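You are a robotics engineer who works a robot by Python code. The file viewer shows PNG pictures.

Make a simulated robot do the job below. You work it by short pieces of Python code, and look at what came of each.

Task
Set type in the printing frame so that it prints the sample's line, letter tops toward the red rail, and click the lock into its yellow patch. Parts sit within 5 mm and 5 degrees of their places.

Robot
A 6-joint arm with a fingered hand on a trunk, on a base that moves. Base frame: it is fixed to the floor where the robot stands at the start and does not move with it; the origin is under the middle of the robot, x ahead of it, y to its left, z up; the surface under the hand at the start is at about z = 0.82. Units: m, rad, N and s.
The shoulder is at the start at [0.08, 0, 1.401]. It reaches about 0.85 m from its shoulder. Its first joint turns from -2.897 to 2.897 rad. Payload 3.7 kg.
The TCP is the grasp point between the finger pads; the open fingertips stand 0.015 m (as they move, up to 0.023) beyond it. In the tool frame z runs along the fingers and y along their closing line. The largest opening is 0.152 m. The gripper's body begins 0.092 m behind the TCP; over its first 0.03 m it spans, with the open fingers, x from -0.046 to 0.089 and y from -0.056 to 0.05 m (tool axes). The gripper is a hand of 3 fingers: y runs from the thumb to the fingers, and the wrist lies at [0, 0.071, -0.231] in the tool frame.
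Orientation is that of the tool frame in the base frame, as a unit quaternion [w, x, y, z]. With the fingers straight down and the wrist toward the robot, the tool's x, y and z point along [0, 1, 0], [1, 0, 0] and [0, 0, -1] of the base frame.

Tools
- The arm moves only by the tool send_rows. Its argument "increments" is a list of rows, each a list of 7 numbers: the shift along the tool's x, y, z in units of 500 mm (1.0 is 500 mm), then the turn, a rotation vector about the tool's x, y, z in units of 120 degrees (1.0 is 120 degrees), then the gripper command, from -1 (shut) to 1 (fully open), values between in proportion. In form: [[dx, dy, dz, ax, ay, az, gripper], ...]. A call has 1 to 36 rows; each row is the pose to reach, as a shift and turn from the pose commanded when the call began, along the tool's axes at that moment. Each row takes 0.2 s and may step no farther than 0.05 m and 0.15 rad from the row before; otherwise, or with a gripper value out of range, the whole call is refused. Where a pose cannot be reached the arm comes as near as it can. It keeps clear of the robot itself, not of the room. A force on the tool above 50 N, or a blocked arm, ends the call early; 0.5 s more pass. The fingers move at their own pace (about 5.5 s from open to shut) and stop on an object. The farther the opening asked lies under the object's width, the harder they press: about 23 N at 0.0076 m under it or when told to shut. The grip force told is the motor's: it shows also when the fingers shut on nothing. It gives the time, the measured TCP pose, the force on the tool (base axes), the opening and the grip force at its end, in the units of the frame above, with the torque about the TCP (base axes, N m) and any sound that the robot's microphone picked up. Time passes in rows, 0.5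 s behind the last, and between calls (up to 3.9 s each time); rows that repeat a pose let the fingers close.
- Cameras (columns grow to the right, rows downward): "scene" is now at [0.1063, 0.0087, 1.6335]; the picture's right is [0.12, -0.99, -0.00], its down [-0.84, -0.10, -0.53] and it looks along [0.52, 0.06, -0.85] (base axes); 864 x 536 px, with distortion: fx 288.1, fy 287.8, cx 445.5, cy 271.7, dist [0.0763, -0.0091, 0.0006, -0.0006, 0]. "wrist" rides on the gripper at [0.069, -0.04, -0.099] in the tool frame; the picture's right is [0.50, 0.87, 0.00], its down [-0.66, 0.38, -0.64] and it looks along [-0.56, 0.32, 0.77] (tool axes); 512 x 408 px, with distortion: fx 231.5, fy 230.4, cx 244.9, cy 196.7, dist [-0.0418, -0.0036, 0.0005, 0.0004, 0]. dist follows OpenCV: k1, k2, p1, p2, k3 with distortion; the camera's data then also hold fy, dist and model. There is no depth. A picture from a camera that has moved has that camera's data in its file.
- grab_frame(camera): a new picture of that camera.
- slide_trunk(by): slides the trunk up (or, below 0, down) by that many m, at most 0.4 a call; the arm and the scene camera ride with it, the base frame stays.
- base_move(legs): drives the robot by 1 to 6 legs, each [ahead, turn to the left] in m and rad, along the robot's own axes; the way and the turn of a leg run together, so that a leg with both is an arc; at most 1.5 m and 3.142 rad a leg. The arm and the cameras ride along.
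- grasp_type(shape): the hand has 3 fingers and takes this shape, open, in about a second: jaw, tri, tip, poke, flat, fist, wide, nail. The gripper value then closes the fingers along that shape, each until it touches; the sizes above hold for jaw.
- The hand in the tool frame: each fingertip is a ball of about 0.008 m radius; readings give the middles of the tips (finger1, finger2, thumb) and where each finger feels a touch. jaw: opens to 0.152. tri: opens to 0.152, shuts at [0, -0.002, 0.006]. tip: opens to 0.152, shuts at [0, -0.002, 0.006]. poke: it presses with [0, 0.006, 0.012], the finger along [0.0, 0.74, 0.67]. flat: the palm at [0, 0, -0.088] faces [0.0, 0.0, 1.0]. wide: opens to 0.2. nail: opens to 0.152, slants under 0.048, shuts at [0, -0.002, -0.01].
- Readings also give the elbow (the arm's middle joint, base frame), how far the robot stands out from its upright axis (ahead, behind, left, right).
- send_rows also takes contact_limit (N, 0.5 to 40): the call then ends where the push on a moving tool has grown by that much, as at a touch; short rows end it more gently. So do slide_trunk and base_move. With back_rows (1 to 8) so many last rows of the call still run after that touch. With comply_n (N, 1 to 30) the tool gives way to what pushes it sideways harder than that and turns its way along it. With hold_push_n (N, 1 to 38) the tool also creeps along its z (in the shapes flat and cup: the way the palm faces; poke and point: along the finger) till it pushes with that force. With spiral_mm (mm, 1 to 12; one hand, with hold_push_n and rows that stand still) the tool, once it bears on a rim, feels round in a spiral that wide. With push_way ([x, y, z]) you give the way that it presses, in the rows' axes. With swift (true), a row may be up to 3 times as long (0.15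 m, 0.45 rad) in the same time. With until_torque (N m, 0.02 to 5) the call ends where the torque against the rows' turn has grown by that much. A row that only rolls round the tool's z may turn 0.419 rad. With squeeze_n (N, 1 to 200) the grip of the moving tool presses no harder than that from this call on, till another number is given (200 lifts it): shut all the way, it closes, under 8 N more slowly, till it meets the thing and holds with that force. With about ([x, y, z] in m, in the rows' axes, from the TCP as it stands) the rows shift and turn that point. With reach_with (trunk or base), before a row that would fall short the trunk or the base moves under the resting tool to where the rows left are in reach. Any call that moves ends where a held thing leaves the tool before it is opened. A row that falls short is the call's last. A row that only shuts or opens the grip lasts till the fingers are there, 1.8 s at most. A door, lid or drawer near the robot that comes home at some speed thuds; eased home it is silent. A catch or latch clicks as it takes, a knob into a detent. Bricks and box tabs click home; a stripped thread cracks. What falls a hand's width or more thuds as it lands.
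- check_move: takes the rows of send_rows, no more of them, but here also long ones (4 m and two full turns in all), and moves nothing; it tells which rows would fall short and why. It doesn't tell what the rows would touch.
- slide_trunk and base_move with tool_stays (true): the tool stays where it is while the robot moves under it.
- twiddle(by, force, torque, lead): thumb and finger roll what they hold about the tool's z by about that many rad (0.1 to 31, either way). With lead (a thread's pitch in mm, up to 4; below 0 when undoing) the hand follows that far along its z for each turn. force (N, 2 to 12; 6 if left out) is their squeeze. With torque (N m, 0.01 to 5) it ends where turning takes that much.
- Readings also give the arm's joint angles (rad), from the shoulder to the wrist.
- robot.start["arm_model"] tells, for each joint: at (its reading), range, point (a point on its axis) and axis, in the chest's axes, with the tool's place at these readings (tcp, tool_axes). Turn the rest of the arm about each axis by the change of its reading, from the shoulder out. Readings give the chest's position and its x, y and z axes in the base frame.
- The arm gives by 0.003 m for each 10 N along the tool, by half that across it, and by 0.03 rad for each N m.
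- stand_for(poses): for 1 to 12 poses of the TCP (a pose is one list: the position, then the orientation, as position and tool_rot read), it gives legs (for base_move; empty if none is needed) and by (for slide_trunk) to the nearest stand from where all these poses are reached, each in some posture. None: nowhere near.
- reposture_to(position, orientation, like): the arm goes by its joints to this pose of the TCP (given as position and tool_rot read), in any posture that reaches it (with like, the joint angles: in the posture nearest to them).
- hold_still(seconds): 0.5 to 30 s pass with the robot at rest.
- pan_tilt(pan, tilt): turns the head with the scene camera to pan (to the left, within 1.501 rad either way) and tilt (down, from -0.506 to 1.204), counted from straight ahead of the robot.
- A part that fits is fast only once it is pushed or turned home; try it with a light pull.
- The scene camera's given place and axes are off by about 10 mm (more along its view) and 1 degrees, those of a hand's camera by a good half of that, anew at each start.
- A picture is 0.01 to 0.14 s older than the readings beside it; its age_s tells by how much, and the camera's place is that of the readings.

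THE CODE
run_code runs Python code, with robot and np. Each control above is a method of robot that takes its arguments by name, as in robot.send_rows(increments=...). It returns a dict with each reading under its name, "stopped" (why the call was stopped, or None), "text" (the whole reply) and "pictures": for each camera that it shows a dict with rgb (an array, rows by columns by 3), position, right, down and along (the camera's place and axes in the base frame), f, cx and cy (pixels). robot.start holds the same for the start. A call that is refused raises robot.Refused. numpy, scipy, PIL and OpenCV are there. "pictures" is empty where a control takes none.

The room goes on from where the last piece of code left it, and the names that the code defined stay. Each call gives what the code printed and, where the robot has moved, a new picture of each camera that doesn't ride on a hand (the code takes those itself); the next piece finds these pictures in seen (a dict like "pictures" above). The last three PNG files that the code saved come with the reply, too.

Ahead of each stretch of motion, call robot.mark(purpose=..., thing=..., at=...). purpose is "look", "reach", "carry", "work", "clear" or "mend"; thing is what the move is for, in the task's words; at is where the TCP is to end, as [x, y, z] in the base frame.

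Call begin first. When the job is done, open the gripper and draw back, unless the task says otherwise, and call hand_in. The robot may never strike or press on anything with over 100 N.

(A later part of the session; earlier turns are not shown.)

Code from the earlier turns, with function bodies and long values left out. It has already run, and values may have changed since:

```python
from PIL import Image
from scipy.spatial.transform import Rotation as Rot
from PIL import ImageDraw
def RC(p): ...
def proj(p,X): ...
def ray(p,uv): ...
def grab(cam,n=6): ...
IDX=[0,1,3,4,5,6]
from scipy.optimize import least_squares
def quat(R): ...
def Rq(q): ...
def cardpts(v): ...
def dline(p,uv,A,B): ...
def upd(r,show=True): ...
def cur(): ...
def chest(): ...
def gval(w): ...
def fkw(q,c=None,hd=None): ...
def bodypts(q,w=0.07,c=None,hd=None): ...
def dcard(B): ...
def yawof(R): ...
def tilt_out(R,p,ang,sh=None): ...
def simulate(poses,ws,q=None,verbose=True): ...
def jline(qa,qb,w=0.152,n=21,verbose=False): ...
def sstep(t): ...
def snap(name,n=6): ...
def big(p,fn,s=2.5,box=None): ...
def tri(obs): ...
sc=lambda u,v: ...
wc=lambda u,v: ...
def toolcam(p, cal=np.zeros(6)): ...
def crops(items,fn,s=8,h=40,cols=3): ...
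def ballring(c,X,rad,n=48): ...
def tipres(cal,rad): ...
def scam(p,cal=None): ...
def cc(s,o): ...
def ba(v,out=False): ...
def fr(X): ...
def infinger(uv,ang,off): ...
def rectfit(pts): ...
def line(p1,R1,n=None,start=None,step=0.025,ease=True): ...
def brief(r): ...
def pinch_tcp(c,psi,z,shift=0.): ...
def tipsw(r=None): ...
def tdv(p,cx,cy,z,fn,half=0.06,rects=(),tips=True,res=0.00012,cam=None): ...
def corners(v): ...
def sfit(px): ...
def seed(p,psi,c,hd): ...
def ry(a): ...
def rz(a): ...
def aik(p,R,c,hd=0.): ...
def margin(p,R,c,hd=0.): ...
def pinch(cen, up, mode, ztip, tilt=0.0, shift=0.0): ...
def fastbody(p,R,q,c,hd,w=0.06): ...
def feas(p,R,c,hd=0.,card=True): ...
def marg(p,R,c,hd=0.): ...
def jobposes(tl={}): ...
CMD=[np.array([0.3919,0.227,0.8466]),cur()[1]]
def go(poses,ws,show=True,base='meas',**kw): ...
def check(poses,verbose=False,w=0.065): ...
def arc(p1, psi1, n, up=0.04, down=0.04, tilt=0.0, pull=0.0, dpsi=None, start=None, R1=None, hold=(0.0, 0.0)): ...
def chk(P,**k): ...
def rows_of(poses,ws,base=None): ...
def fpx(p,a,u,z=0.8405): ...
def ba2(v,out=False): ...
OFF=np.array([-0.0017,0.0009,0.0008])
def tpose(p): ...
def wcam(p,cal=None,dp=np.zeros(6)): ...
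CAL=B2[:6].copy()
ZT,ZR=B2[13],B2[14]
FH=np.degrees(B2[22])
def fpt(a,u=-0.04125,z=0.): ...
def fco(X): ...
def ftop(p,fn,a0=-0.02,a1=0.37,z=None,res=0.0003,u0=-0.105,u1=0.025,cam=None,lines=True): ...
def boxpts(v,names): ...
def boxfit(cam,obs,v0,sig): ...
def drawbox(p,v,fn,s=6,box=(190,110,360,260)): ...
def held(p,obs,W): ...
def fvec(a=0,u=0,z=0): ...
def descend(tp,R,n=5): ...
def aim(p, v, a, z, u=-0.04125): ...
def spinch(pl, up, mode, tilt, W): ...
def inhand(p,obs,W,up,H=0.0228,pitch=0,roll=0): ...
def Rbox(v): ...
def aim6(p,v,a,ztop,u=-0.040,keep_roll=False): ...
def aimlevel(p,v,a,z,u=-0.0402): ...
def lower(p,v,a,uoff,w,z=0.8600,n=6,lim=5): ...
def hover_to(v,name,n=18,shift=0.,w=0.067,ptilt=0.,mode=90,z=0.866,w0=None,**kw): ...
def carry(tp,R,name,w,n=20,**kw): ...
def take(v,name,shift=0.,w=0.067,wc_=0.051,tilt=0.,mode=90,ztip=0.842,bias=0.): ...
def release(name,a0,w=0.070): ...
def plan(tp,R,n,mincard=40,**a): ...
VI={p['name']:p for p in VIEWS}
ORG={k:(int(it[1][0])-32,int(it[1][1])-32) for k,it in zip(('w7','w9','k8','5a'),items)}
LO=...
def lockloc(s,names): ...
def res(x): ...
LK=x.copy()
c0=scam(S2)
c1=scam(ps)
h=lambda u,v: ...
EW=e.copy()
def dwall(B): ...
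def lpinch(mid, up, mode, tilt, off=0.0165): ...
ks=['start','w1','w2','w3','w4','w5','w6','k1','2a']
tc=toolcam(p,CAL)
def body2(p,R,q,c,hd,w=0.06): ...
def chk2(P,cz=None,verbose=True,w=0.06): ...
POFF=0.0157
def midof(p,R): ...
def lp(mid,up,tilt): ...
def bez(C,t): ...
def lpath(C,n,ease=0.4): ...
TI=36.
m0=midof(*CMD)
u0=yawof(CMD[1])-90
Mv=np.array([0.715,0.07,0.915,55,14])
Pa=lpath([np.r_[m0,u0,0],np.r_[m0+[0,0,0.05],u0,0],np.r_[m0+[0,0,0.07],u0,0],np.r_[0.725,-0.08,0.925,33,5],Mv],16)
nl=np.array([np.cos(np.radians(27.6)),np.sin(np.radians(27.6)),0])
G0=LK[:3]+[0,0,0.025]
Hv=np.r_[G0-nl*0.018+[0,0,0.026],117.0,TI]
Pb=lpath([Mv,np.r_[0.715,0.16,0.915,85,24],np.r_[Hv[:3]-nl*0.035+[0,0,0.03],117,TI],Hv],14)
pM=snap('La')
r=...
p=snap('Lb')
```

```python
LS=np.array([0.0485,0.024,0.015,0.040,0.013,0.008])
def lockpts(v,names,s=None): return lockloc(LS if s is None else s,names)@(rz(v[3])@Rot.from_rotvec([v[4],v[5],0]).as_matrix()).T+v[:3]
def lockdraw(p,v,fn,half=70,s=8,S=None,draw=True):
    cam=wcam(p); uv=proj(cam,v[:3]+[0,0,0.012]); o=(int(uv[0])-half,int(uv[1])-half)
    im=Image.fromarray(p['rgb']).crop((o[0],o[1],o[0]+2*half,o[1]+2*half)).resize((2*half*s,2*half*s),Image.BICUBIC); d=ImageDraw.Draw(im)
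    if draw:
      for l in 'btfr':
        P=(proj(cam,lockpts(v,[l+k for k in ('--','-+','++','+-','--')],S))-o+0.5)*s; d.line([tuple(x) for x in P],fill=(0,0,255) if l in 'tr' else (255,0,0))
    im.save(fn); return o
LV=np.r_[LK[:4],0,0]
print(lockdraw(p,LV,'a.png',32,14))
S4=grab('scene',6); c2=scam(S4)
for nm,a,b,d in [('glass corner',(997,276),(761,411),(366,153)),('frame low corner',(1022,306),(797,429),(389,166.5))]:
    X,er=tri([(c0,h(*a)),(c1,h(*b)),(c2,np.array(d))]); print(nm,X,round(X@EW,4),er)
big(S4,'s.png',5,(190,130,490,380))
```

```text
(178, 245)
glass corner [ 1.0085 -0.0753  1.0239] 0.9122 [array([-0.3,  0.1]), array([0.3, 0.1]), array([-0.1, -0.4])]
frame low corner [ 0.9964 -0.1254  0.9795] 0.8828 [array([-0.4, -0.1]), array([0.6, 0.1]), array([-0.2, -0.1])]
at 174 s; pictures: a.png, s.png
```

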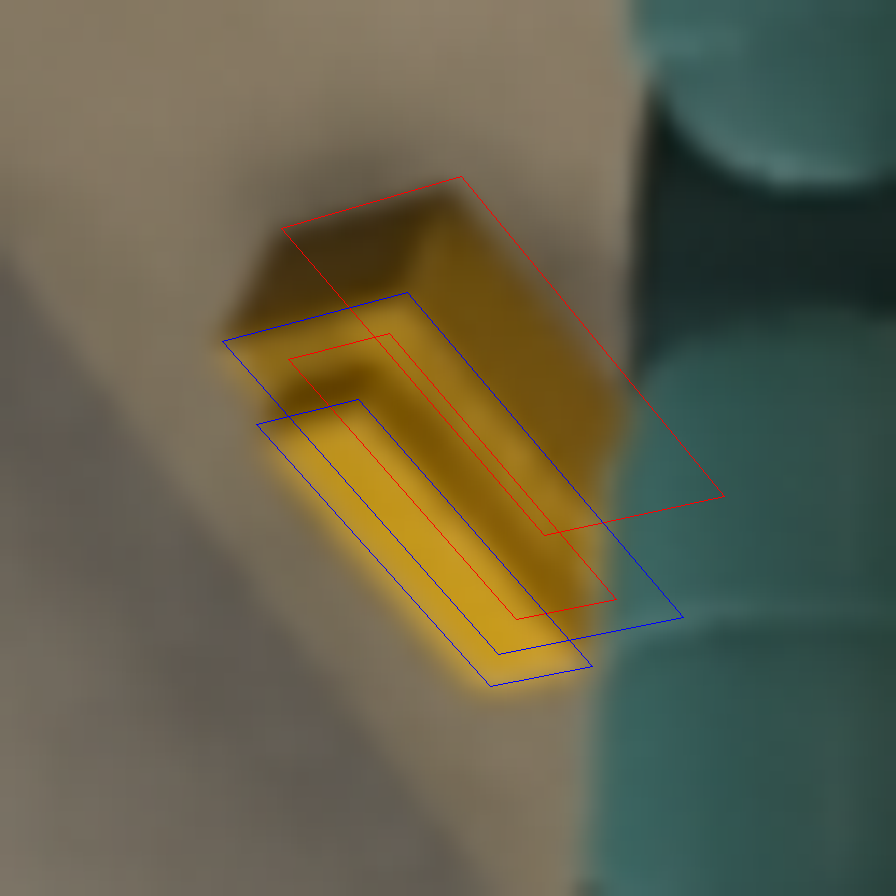

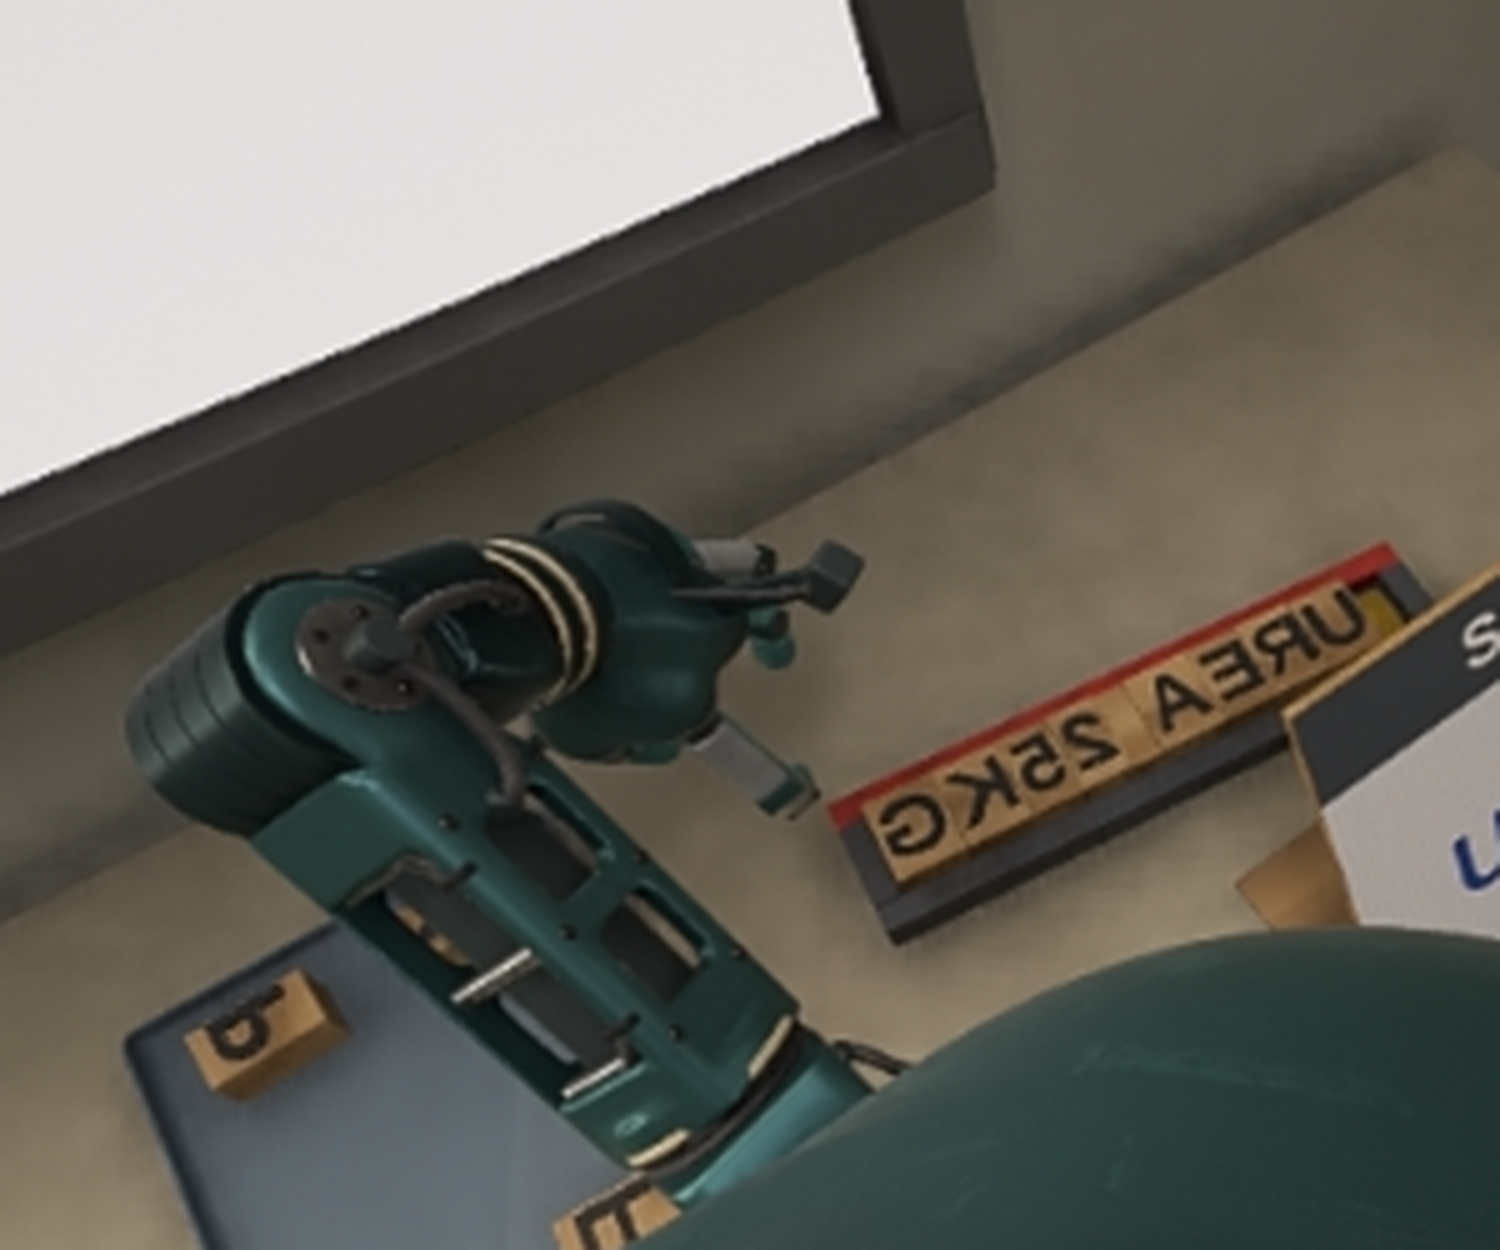

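```python
G0=LK[:3]+[0,0.001,0.025]; Hv=np.r_[G0-nl*0.020+[0,0,0.022],117.3,TI]
Pb=lpath([np.r_[midof(*cur()),55,14],np.r_[0.715,0.16,0.915,85,24],np.r_[Hv[:3]-nl*0.035+[0,0,0.03],117,TI],Hv],14)
chk2(Pb[-4:])
r=go(Pb,0.060)
p=snap('Lc'); VI['Lc']=p; big(p,'w.png',2.5); print(lockdraw(p,LV,'a.png',70,8)); print(lockdraw(p,LV,'b.png',70,8,draw=False))
```

```text
[0.78  0.248 0.894] [-1.08  0.32  1.66 -0.38 -0.71 -2.79] sl 144 wall 32(38) card 172 armlow 0.911
[0.786 0.255 0.889] [-1.07  0.33  1.61 -0.34 -0.65 -2.82] sl 135 wall 25(38) card 171 armlow 0.913
[0.792 0.26  0.884] [-1.07  0.35  1.56 -0.32 -0.61 -2.83] sl 126 wall 21(38) card 170 armlow 0.915
[0.796 0.263 0.88 ] [-1.06  0.36  1.53 -0.32 -0.59 -2.83] sl 120 wall 20(38) card 170 armlow 0.917
t: 177.6
position: [0.7943, 0.264, 0.8782]
tool_rot: [-0.267, 0.812, -0.495, 0.158]
ft_force: [0.3, 0.3, 0.6]
torque: [-0.01, 0.0, 0.0]
gripper_width: 0.0596
finger_force: 0.0
fingertips: [[0.0332, 0.0194, 0.0062], [-0.0331, 0.0197, 0.0063], [0.0001, -0.0378, 0.0057]]
joint angles: [-1.065, 0.353, 0.0, 1.532, -0.316, -0.583, -2.826]
chest position: [0.2249, -0.0463, 1.2844]
off target mm [-2.   1.3 -1.4] deg [0.46 0.08 0.11] off cmd [-2.   1.3 -1.4]
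(195, 84)
(195, 84)
at 178 s; pictures: scene, w.png, a.png, b.png
```

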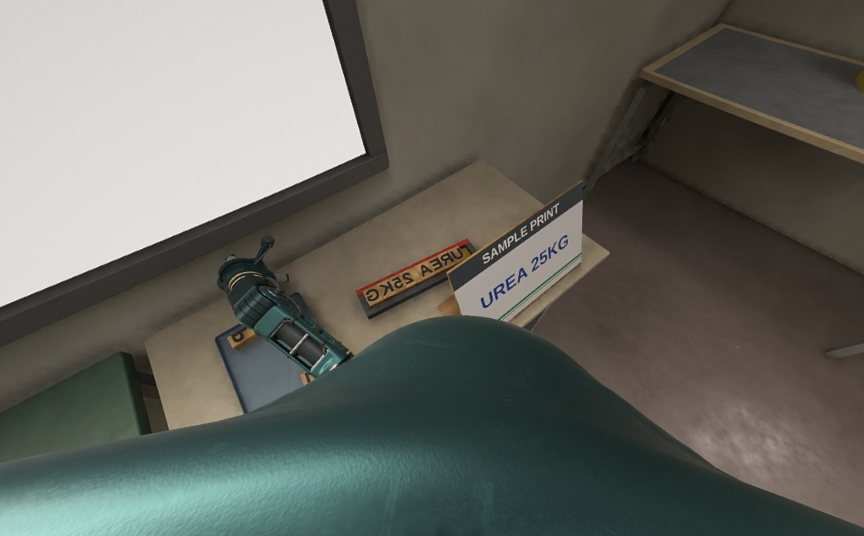

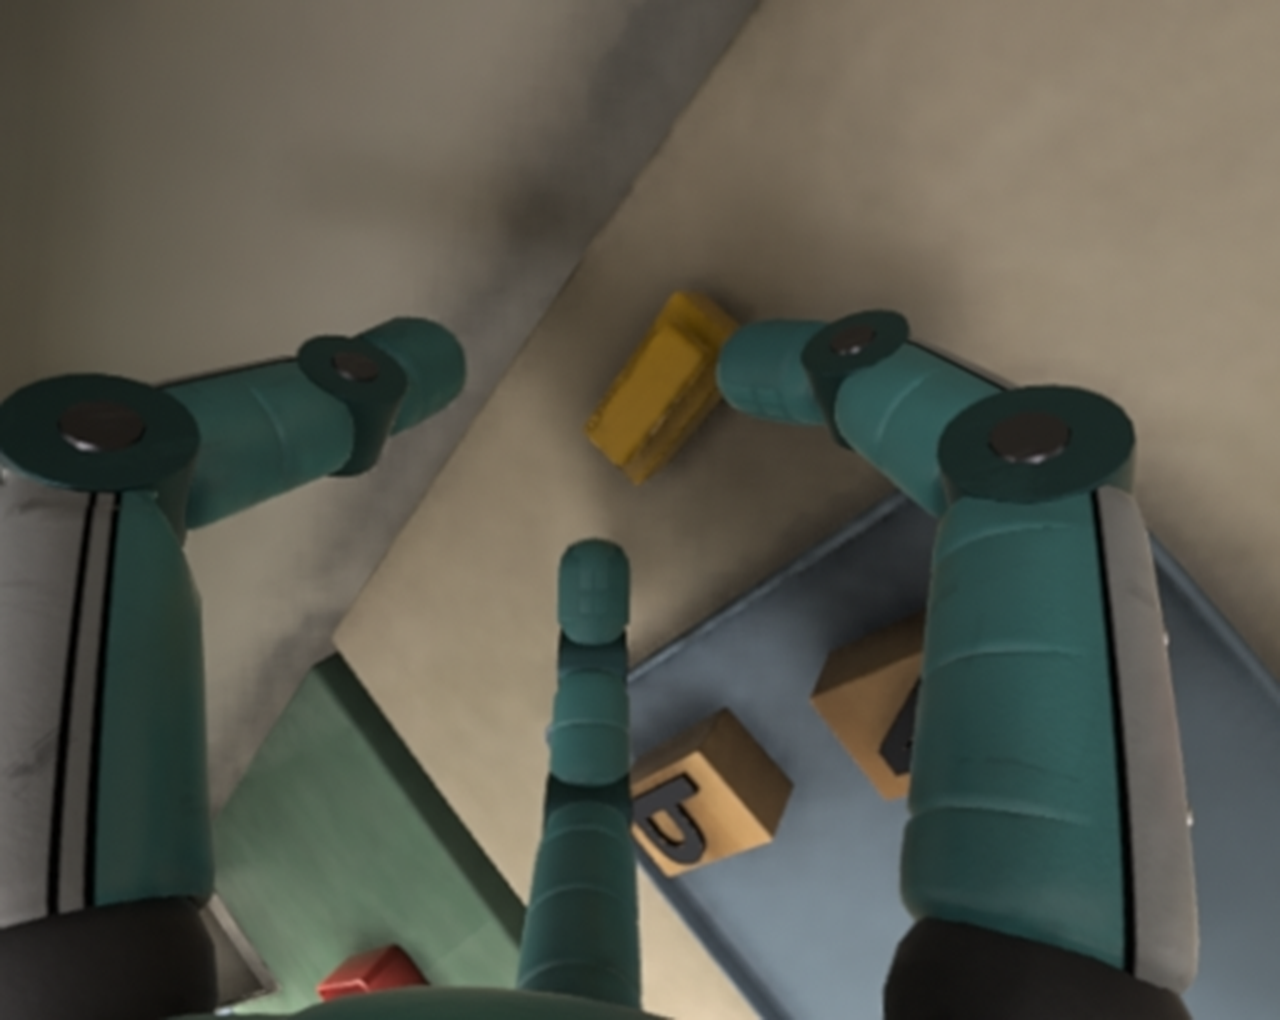

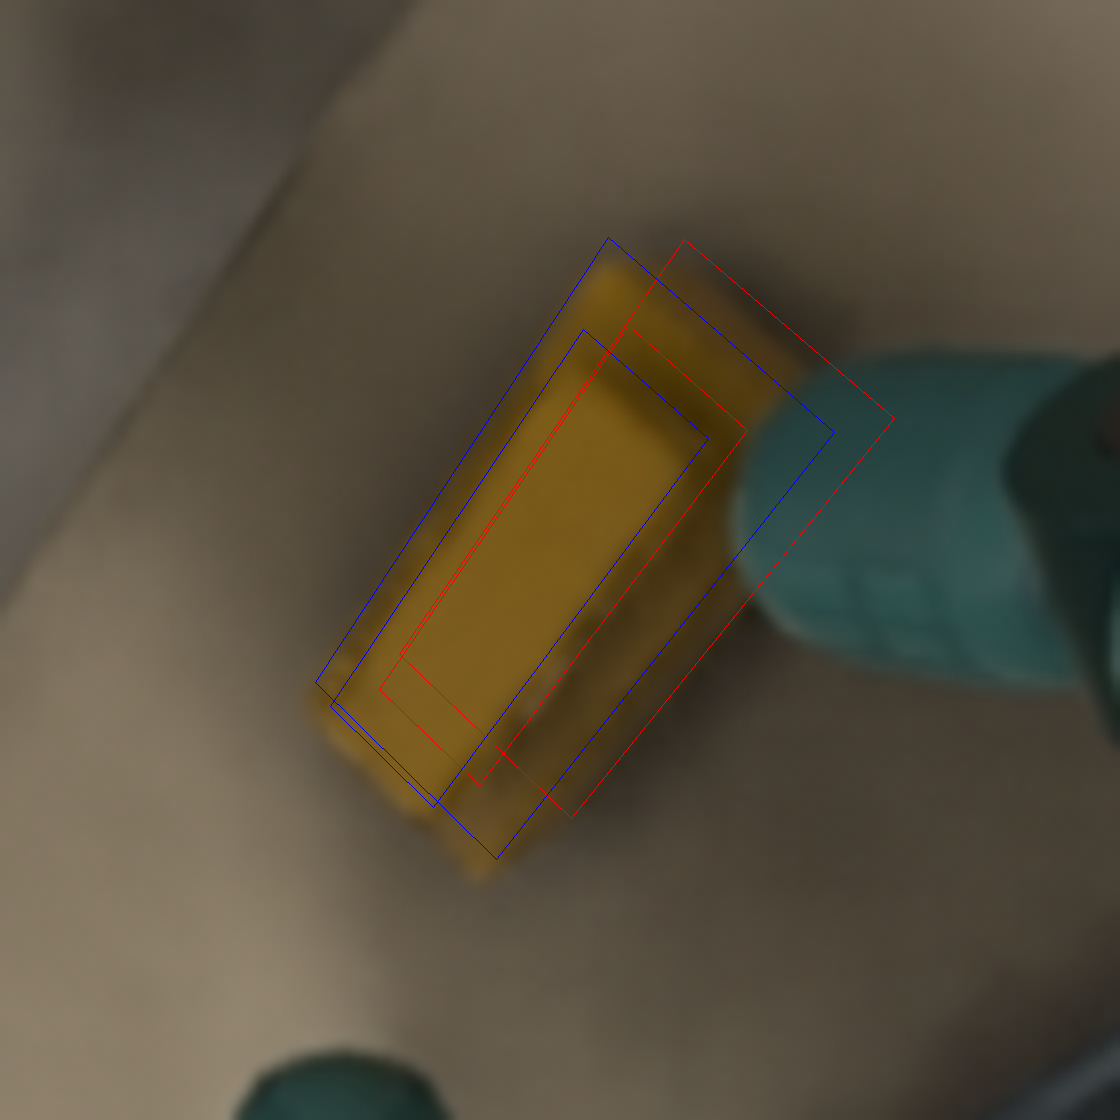

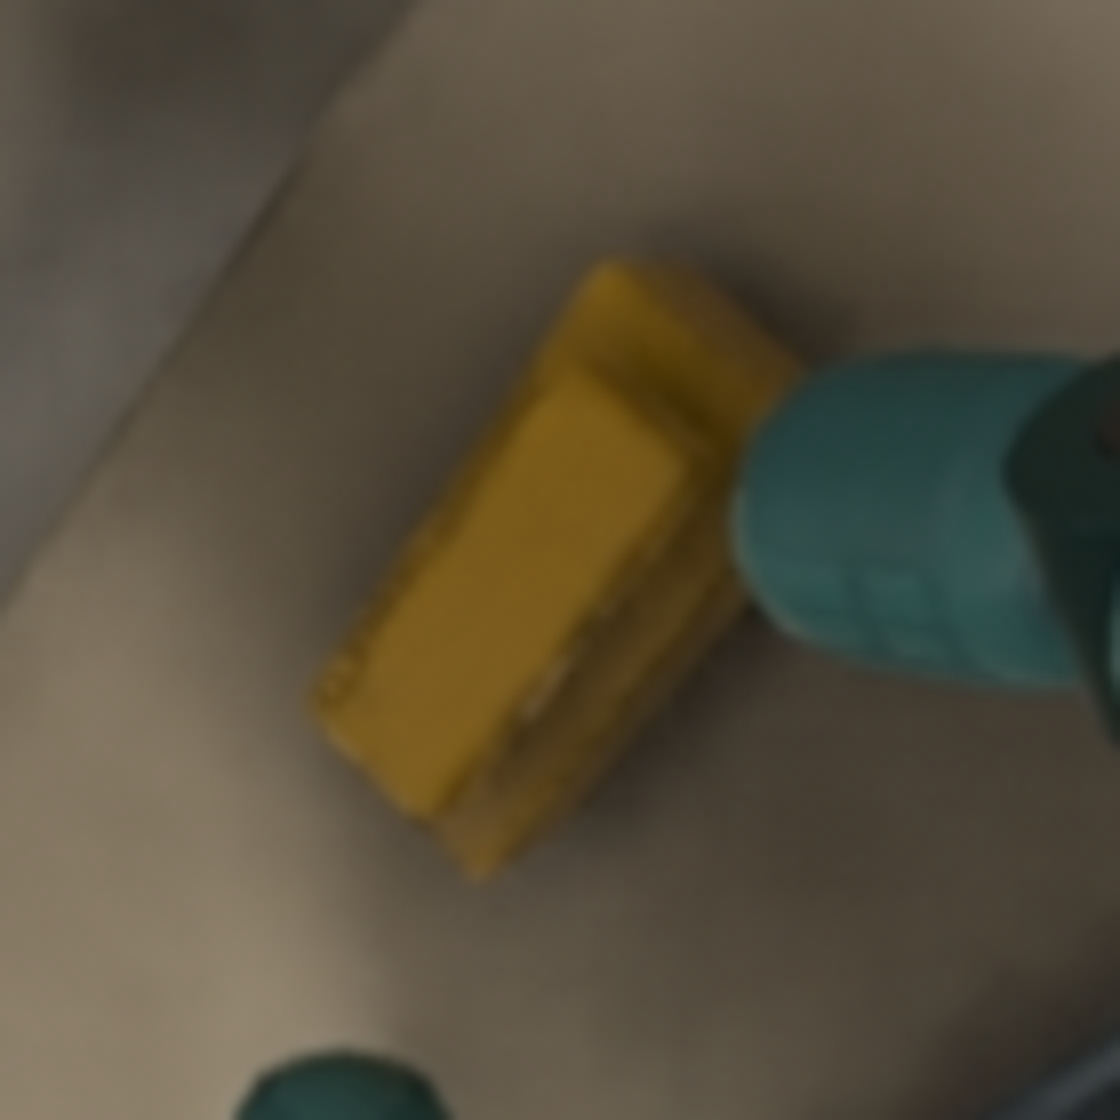

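```python
OB={k:{n:np.array(u)/10-0.5+ORG[k] for n,u in LO[k].items()} for k in LO}
def obs(d,o,s): return {n:np.array(u)/s-0.5+np.array(o) for n,u in d.items()}
OB['Lb']=obs({'b-+':(278,232),'b--':(458,185),'t-+':(215,342),'t--':(405,300),'r-+':(255,432),'r--':(358,408),'r++':(478,700),'r+-':(590,682)},(178,245),14)
OB['Lc']=obs({'t-+':(603,255),'t++':(305,700),'t+-':(480,887),'b-+':(680,262),'b+-':(553,835),'r-+':(577,362),'r--':(692,462),'r+-':(422,825),'r++':(325,730)},(195,84),8)
def jointfit(keys,zs=0.003):
    def res(x):
        o=[]
        for i,k in enumerate(keys):
            names=list(OB[k]); uv=np.array([OB[k][n] for n in names]); dp=x[10+6*i:16+6*i]
            o.append((proj(wcam(VI[k],dp=dp),lockpts(np.r_[x[:4],0,0],names,x[4:10]))-uv).ravel()/0.4); o.append(dp/np.r_[[0.0006 if k[0]=='L' else 0.001]*3,[0.004]*3])
        return np.r_[np.concatenate(o),(x[2]-0.819)/zs]
    r=least_squares(res,np.r_[LK[:10],np.zeros(6*len(keys))],x_scale=0.001); x=r.x
    print(x[:3],np.degrees(x[3]).round(2),(x[4:10]*1000).round(1),'rms',np.sqrt(np.mean(r.fun**2)).round(2),'sd',(np.sqrt(np.diag(np.linalg.inv(r.jac.T@r.jac)))[:10]*1000).round(2),'last dp',(x[-6:]*1000).round(1)); return x
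x=jointfit(['w7','w9','k8','Lb','Lc']); x2=jointfit(['Lb','Lc'])
print(ZT,OFF,tpose(p)[0]-cur()[0])
# table corner from Lb and Lc
print(tri([(wcam(VI['Lb']),wc(641,904)),(wcam(VI['Lc']),wc(334,641))]))
```

```text
[0.8054 0.2674 0.8192] 117.05 [49.  23.6 15.  39.7 12.3  8. ] rms 0.8 sd [0.53 0.83 0.82 4.39 0.28 0.25 0.22 0.28 0.23 0.19] last dp [ 0.6 -0.4 -0.3 -1.4 -0.5 -0.6]
[0.8052 0.2685 0.818 ] 116.94 [49.7 24.  15.  40.1 12.3  8. ] rms 0.67 sd [0.59 1.12 1.49 5.4  0.56 0.35 0.43 0.47 0.28 0.33] last dp [ 0.3 -0.2  0.1  0.   0.  -1. ]
0.8457112067402642 [-0.0017  0.0009  0.0008] [ 0.0001 -0.0001  0.0005]
(array([0.7533, 0.5248, 0.8195]), [array([0. , 0.1]), array([ 0.2, -0.1])])
at 178 s; pictures: none, as the robot has not moved
```

```python
for k in ('Ub','Rb','Eb'): print(k,VI[k]['r']['fingertips'],VI[k]['r']['finger_force'])
LS=np.array([0.0495,0.0239,0.015,0.040,0.0122,0.008])
def lockfit(p,ob,v0,sig):
    cam=wcam(p); names=list(ob); uv=np.array([ob[n] for n in names]); v0=np.array(v0,float)
    r=least_squares(lambda v:np.r_[(proj(cam,lockpts(v,names))-uv).ravel()/0.4,(v-v0)/np.array(sig)],v0,x_scale=0.001)
    print('px rms',round(float(np.sqrt(np.mean(r.fun[:-6]**2))*0.4),2),r.x[:3],np.degrees(r.x[3:]).round(1)); return r.x
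LV=lockfit(p,OB['Lc'],[0.805,0.268,0.8187,np.radians(117),0,0],[0.01,0.01,0.001,0.1,0.003,0.003])
G0=np.r_[LV[:2],0.8430]; tp,R=lp(G0,np.degrees(LV[3]),TI)
r=go(line(tp,R,5),0.060,contact_limit=4)
p=snap('Ld'); VI['Ld']=p; big(p,'w.png',2.5); print(lockdraw(p,LV,'a.png',70,8)); print(lockdraw(p,LV,'b.png',70,8,draw=False))
```

```text
Ub [[0.0321, 0.0182, 0.0057], [-0.0316, 0.0185, 0.0058], [-0.0006, -0.0316, 0.0043]] 0.0
Rb [[0.0306, 0.0185, 0.006], [-0.0308, 0.0175, 0.0059], [0.0006, -0.0291, 0.0051]] 0.0
Eb [[0.0317, 0.0178, 0.0062], [-0.0295, 0.0179, 0.0052], [-0.0002, -0.0277, 0.0038]] 0.2
px rms 0.34 [0.8048 0.2685 0.8184] [117.  -0.   0.]
t: 179.2
position: [0.8133, 0.2726, 0.8587]
tool_rot: [-0.261, 0.811, -0.497, 0.164]
ft_force: [0.0, 0.4, 0.2]
torque: [0.0, -0.02, -0.01]
gripper_width: 0.0596
finger_force: 0.0
fingertips: [[0.0332, 0.0194, 0.0062], [-0.0331, 0.0197, 0.0063], [0.0001, -0.0378, 0.0057]]
joint angles: [-1.063, 0.412, 0.0, 1.361, -0.4, -0.483, -2.744]
chest position: [0.2248, -0.0461, 1.2844]
off target mm [0.6 0.1 1.1] deg [-0.38 -0.09 -0.17] off cmd [-1.4  1.7 -0.2]
(200, 115)
(200, 115)
at 179 s; pictures: scene, w.png, a.png, b.png
```

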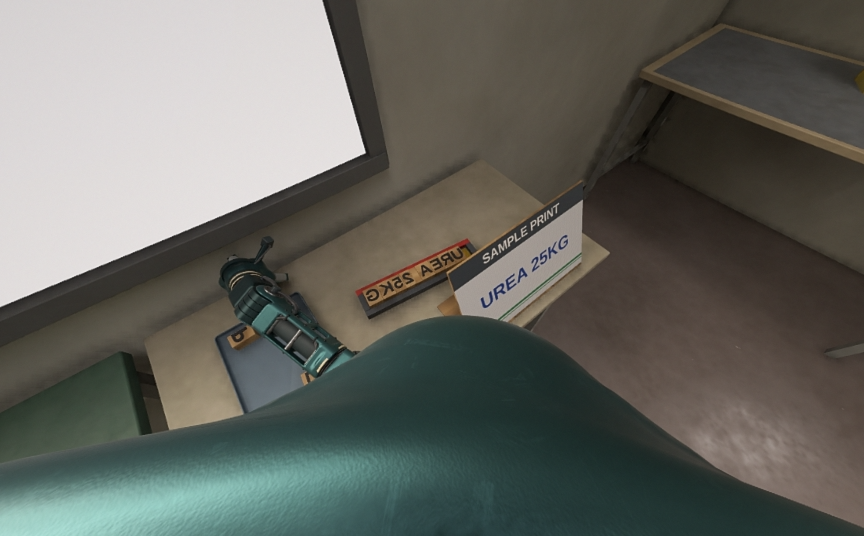

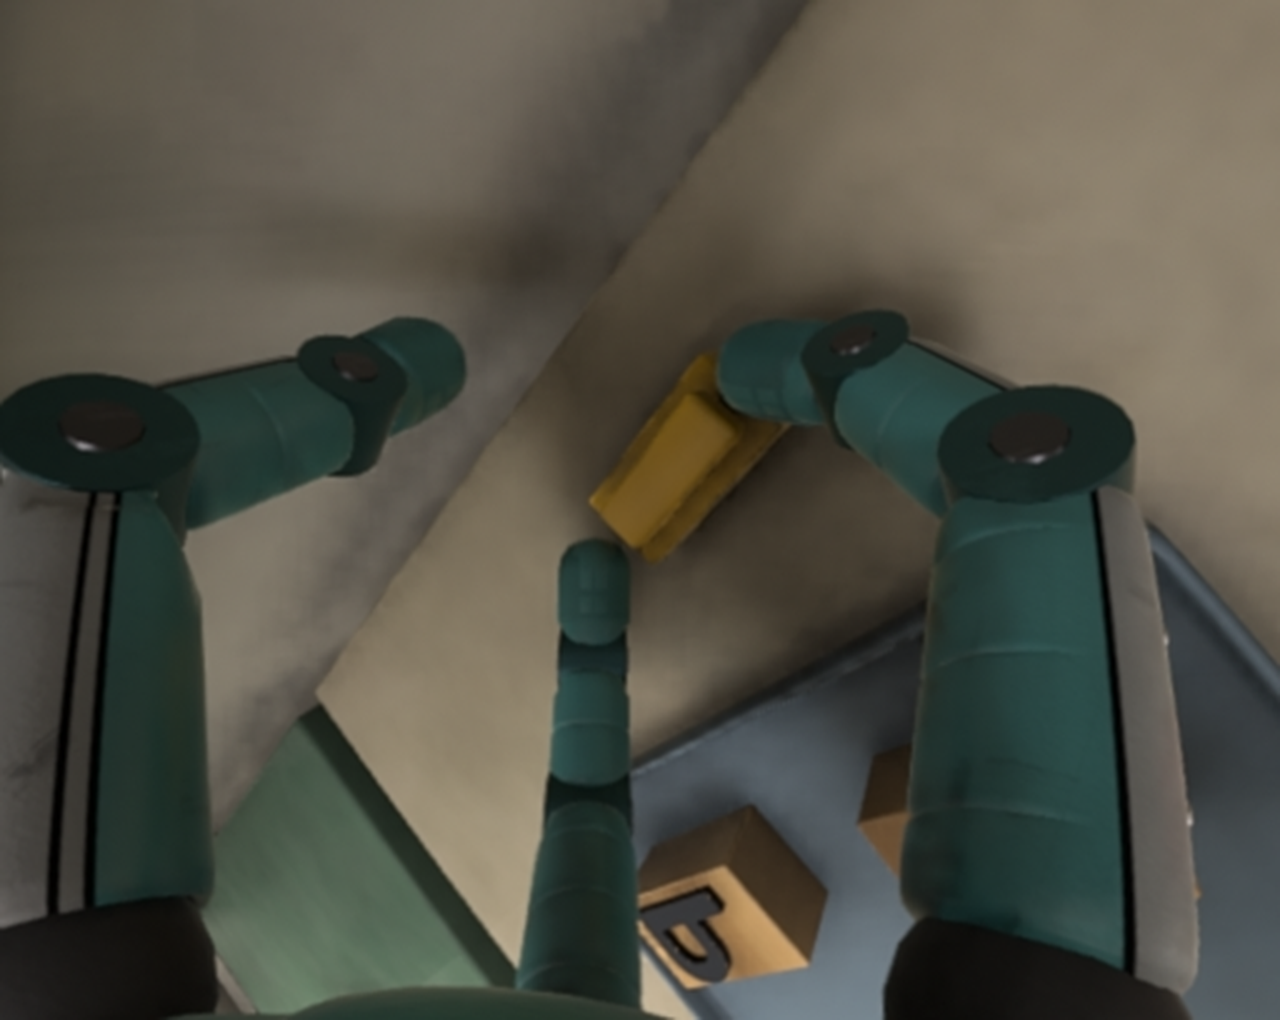

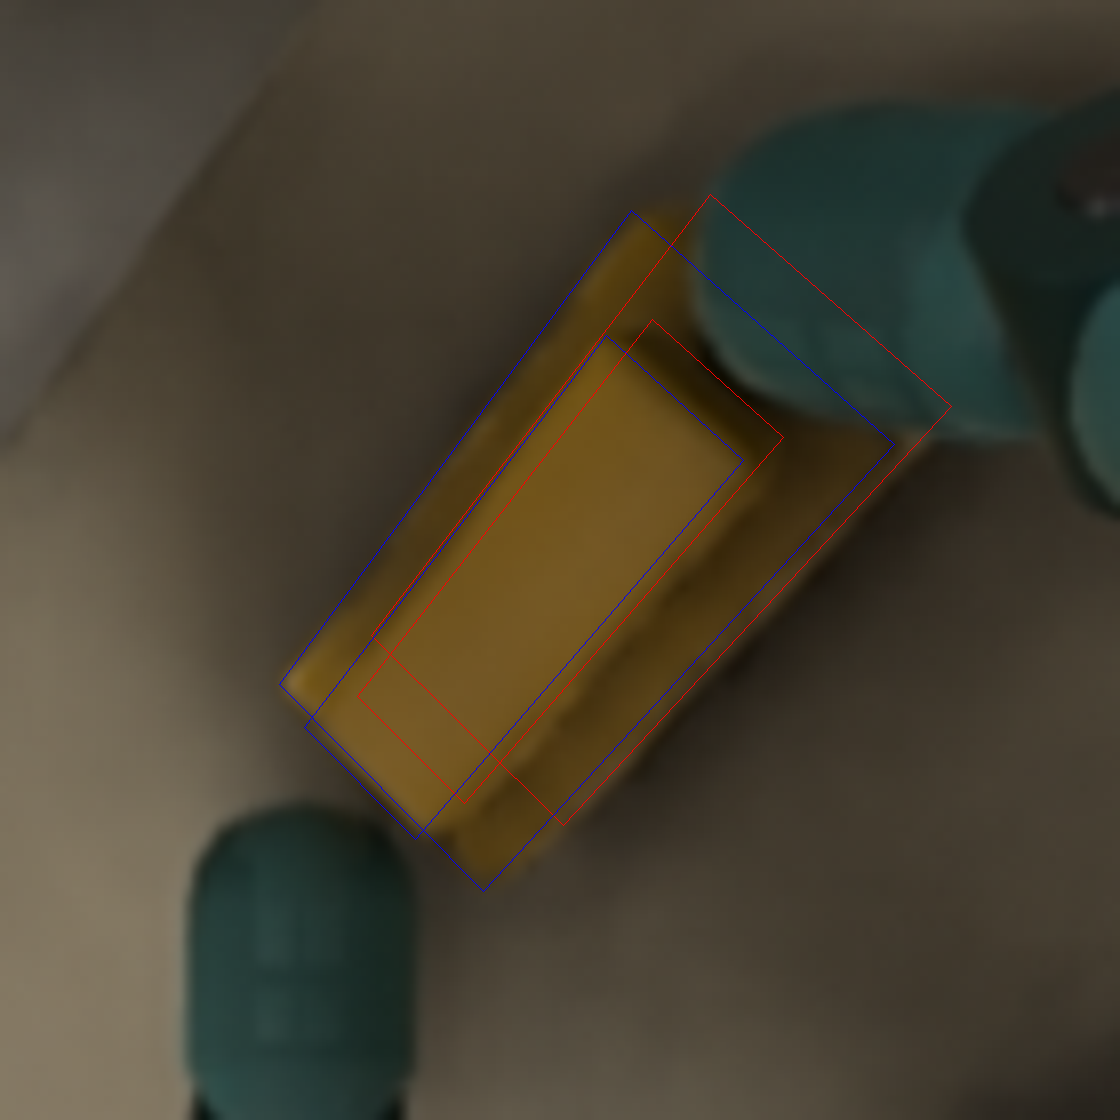

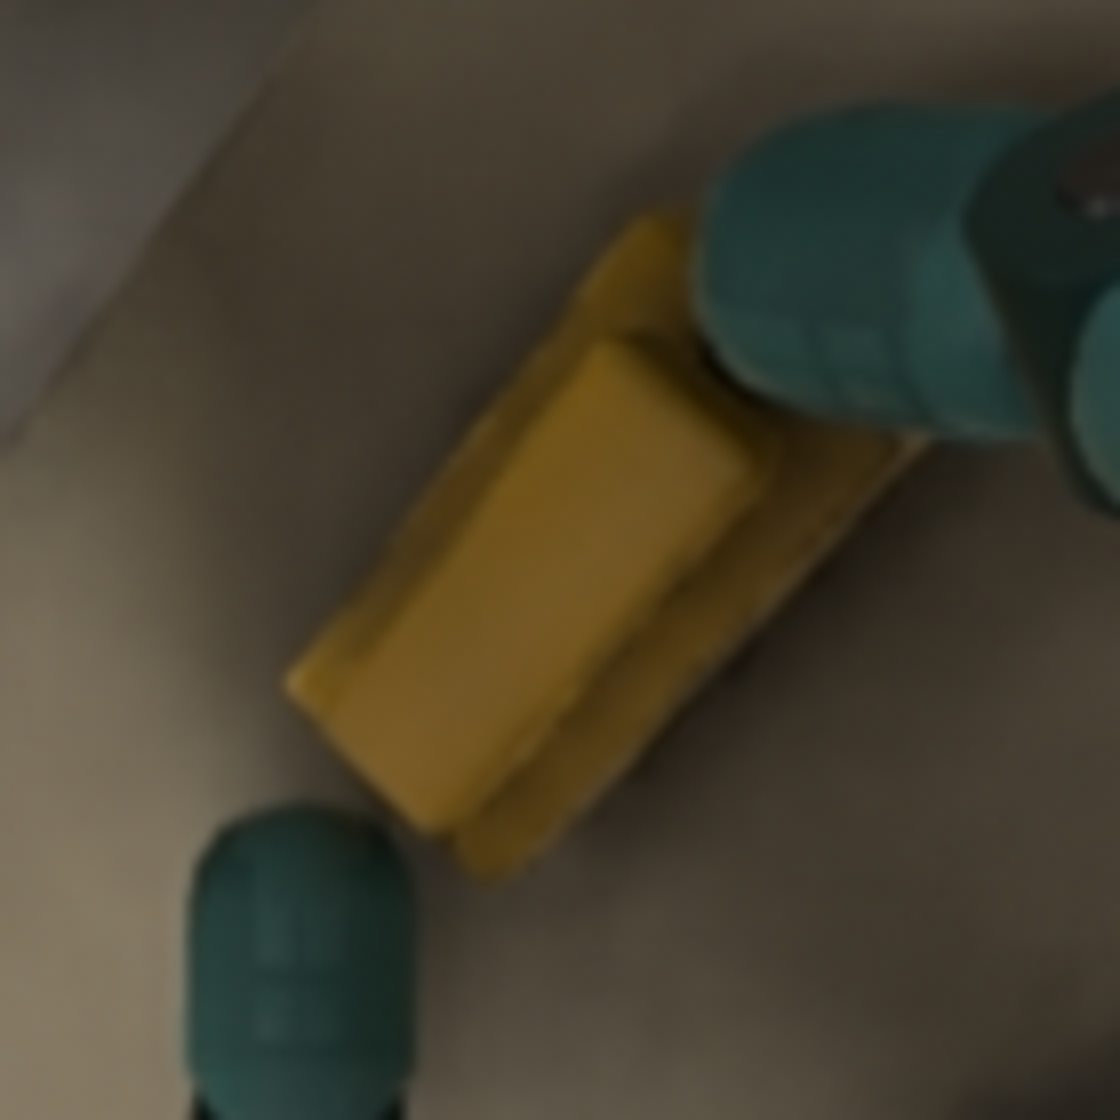

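```python
OB['Ld']=obs({'t-+':(642,210),'t++':(282,686),'t+-':(490,892),'r-+':(608,335),'r--':(752,465),'r+-':(428,840),'r++':(317,725)},(200,115),8)
x=jointfit(['w7','w9','k8','Lb','Lc','Ld']); x2=jointfit(['Lb','Lc','Ld'])
def tipsin(p,v):
    t,R=tpose(p); Rl=rz(v[3])@Rot.from_rotvec([v[4],v[5],0]).as_matrix()
    T=np.vstack([p['r']['fingertips'],[[0.0265,POFF,0.006],[-0.0265,POFF,0.006]]])
    print(((t+T@R.T-v[:3])@Rl*1000).round(1))
for zs in (0.0003,0.01):
    v=lockfit(p,OB['Ld'],np.r_[LV[:2],0.8187,LV[3:]],[0.01,0.01,zs,0.1,0.003,0.003]); tipsin(p,v)
print(VI['Ub']['r'].get('touch'),VI['Uc']['r'].get('touch'),VI['Uc']['r']['fingertips'])
```

```text
[0.8051 0.2673 0.8192] 117.13 [49.  23.6 15.  39.4 12.4  7.9] rms 0.79 sd [0.39 0.62 0.71 3.45 0.25 0.2  0.21 0.24 0.17 0.17] last dp [ 0.4 -0.1  0.  -0.   0.4 -0.1]
[0.8049 0.2683 0.8181] 117.08 [49.8 23.9 15.1 39.7 12.5  7.9] rms 0.67 sd [0.41 0.87 1.32 3.92 0.5  0.29 0.41 0.41 0.21 0.25] last dp [ 0.3  0.1  0.2  0.6  0.6 -0.6]
px rms 0.42 [0.8046 0.2678 0.8185] [117.1  -0.    0.1]
[[-33.    2.7  23.1]
 [ 33.3   2.8  22.6]
 [  0.1 -43.4  56.9]
 [-26.3  -0.2  25.4]
 [ 26.7  -0.3  25.2]]
px rms 0.4 [0.8046 0.2682 0.8179] [117.1  -0.    0. ]
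[[-33.3   2.9  23.8]
 [ 33.    2.9  23.2]
 [ -0.2 -43.3  57.5]
 [-26.6  -0.   26.1]
 [ 26.4  -0.2  25.8]]
[[0.0245, 0.0179, 0.006], [-0.0246, 0.019, 0.0057], None] [[0.0247, 0.0167, 0.007], [-0.0251, 0.0182, 0.0063], None] [[0.0297, 0.0191, 0.0067], [-0.03, 0.018, 0.0059], [0.0001, -0.0342, 0.0063]]
at 179 s; pictures: none, as the robot has not moved
```

```python
q_=(CMD[0]+[0,0,-0.0017],CMD[1])
r=go([q_,q_],[0.060,0.039],squeeze_n=10,base='cmd'); print(r.get('touch'))
p=snap('Le'); VI['Le']=p; print(lockdraw(p,LV,'a.png',70,8)); print(lockdraw(p,LV,'b.png',70,8,draw=False)); tipsin(p,LV)
for t_,f_ in zip(r.get('touch') or [],r['fingertips']):
    if t_ is not None: print('contact dir',(rz(LV[3]).T@cur()[1]@(np.array(t_)-f_)*1000).round(1))
```

```text
t: 184.5
position: [0.8138, 0.273, 0.8572]
tool_rot: [-0.261, 0.811, -0.497, 0.164]
ft_force: [-0.1, 0.4, 3.0]
torque: [0.03, 0.02, 0.0]
gripper_width: 0.0457
finger_force: 10.4
fingertips: [[0.0279, 0.0157, 0.0066], [-0.0278, 0.0162, 0.0059], [-0.0003, -0.0212, 0.0028]]
touch: [[0.0257, 0.0204, 0.0139], [-0.0247, 0.0199, 0.0141], -]
joint angles: [-1.063, 0.412, 0.0, 1.358, -0.401, -0.48, -2.742]
chest position: [0.2245, -0.0464, 1.2844]
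off target mm [-0.9  2.1 -0. ] deg [ 0.08 -0.01 -0.06] off cmd [-0.9  2.1 -0. ]
[[0.0257, 0.0204, 0.0139], [-0.0247, 0.0199, 0.0141], None]
(201, 116)
(201, 116)
[[-27.9  -0.7  24.2]
 [ 27.8   0.1  24.3]
 [  0.3 -28.4  48.8]
 [-26.5  -0.3  24.7]
 [ 26.5  -0.4  24.5]]
contact dir [ 2.1 -0.5 -8.7]
contact dir [-3.2 -1.8 -8.8]
at 185 s; pictures: scene, a.png, b.png
```

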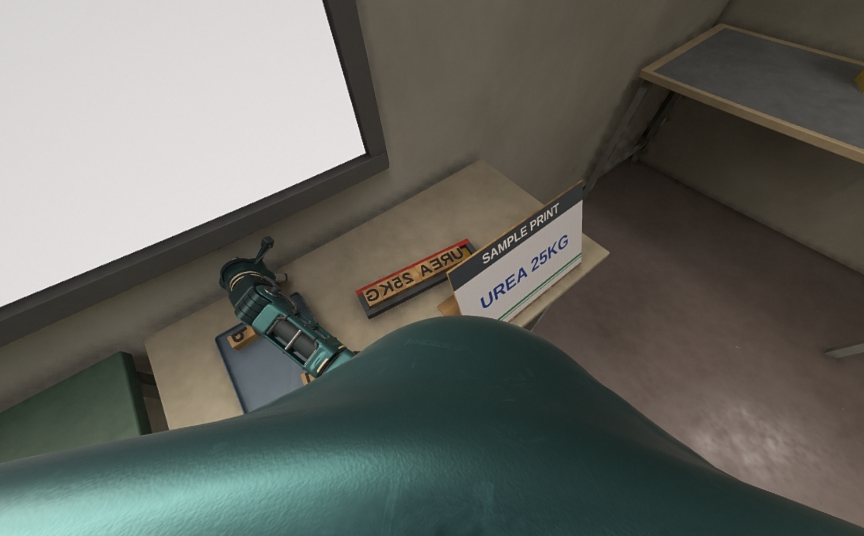

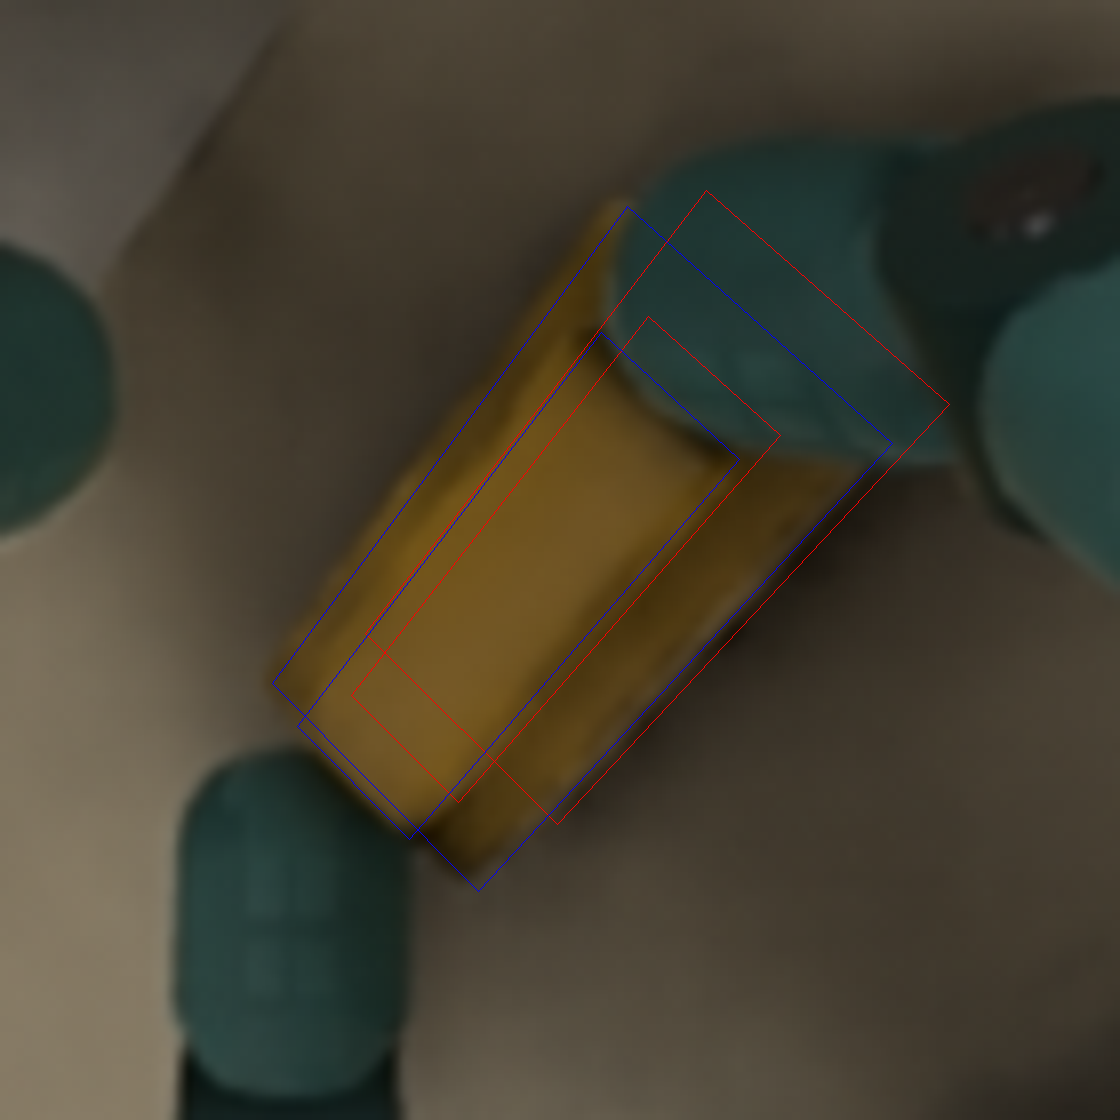

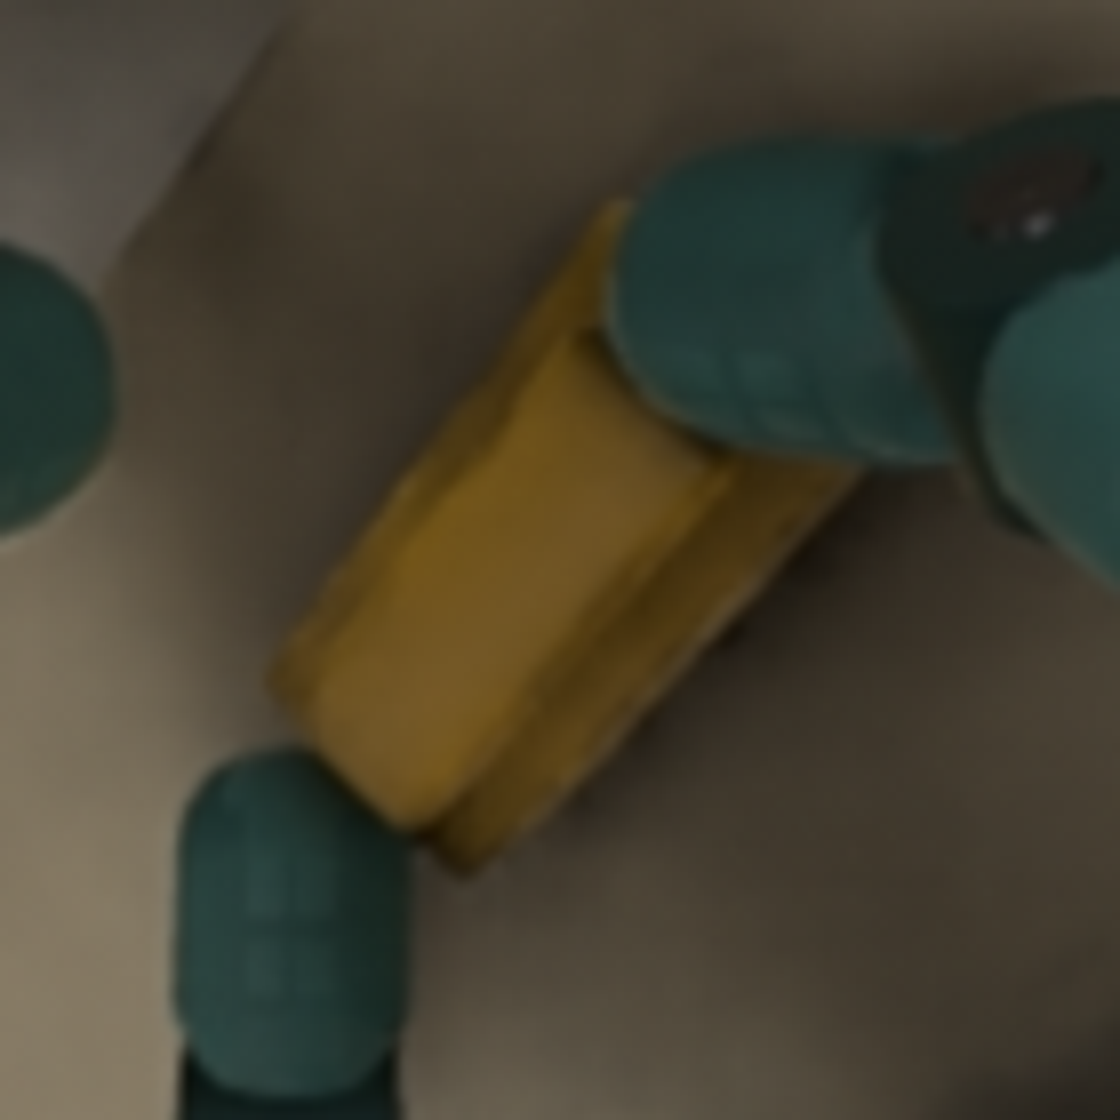

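```python
PLC=fpt(0.3168,-0.0402,ZR-0.010+0.0243)
robot.mark(purpose='carry',thing='lock',at=[float(x) for x in lp(PLC,FH,TI)[0]])
P=[(CMD[0]+[0,0,dz]-nl*dn,CMD[1]) for dz,dn in ((0.003,0),(0.007,0.001),(0.012,0.004))]
r=go(P,0.039,base='cmd'); print(r.get('touch'),r['stopped'])
p=snap('Lf'); VI['Lf']=p
def carried(v,pa,pb):
    ta,Ra=tpose(pa); tb,Rb=tpose(pb); D=Rb@Ra.T; Rl=D@rz(v[3])@Rot.from_rotvec([v[4],v[5],0]).as_matrix(); yw=np.arctan2(Rl[1,0],Rl[0,0]); rv=Rot.from_matrix(rz(-yw)@Rl).as_rotvec()
    return np.r_[tb+D@(v[:3]-ta),yw,rv[:2]]
vf=carried(LV,VI['Le'],p); print(lockdraw(p,vf,'a.png',70,8)); print(lockdraw(p,vf,'b.png',70,8,draw=False))
for t_,f_ in zip(r.get('touch') or [],r['fingertips']):
    if t_ is not None: print('contact dir',(rz(LV[3]).T@cur()[1]@(np.array(t_)-f_)*1000).round(1))
```

```text
t: 186.6
position: [0.8099, 0.2683, 0.8661]
tool_rot: [-0.261, 0.811, -0.498, 0.165]
ft_force: [-0.2, -0.4, -0.6]
torque: [0.0, -0.02, 0.03]
gripper_width: 0.0453
finger_force: 10.5
fingertips: [[0.0279, 0.0157, 0.0066], [-0.0278, 0.0162, 0.0059], [-0.0003, -0.0212, 0.0028]]
touch: [[0.0255, 0.0197, 0.015], [-0.0252, 0.0199, 0.0142], -]
joint angles: [-1.061, 0.4, 0.0, 1.414, -0.367, -0.52, -2.78]
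chest position: [0.2249, -0.0462, 1.2844]
off target mm [-1.3 -0.8 -3.1] deg [ 0.04 -0.07 -0.18] off cmd [-1.3 -0.8 -3.1]
[[0.0255, 0.0197, 0.015], [-0.0252, 0.0199, 0.0142], None] None
(201, 116)
(201, 116)
contact dir [ 2.3 -1.7 -9.2]
contact dir [-2.7 -1.9 -8.9]
at 187 s; pictures: scene, a.png, b.png
```

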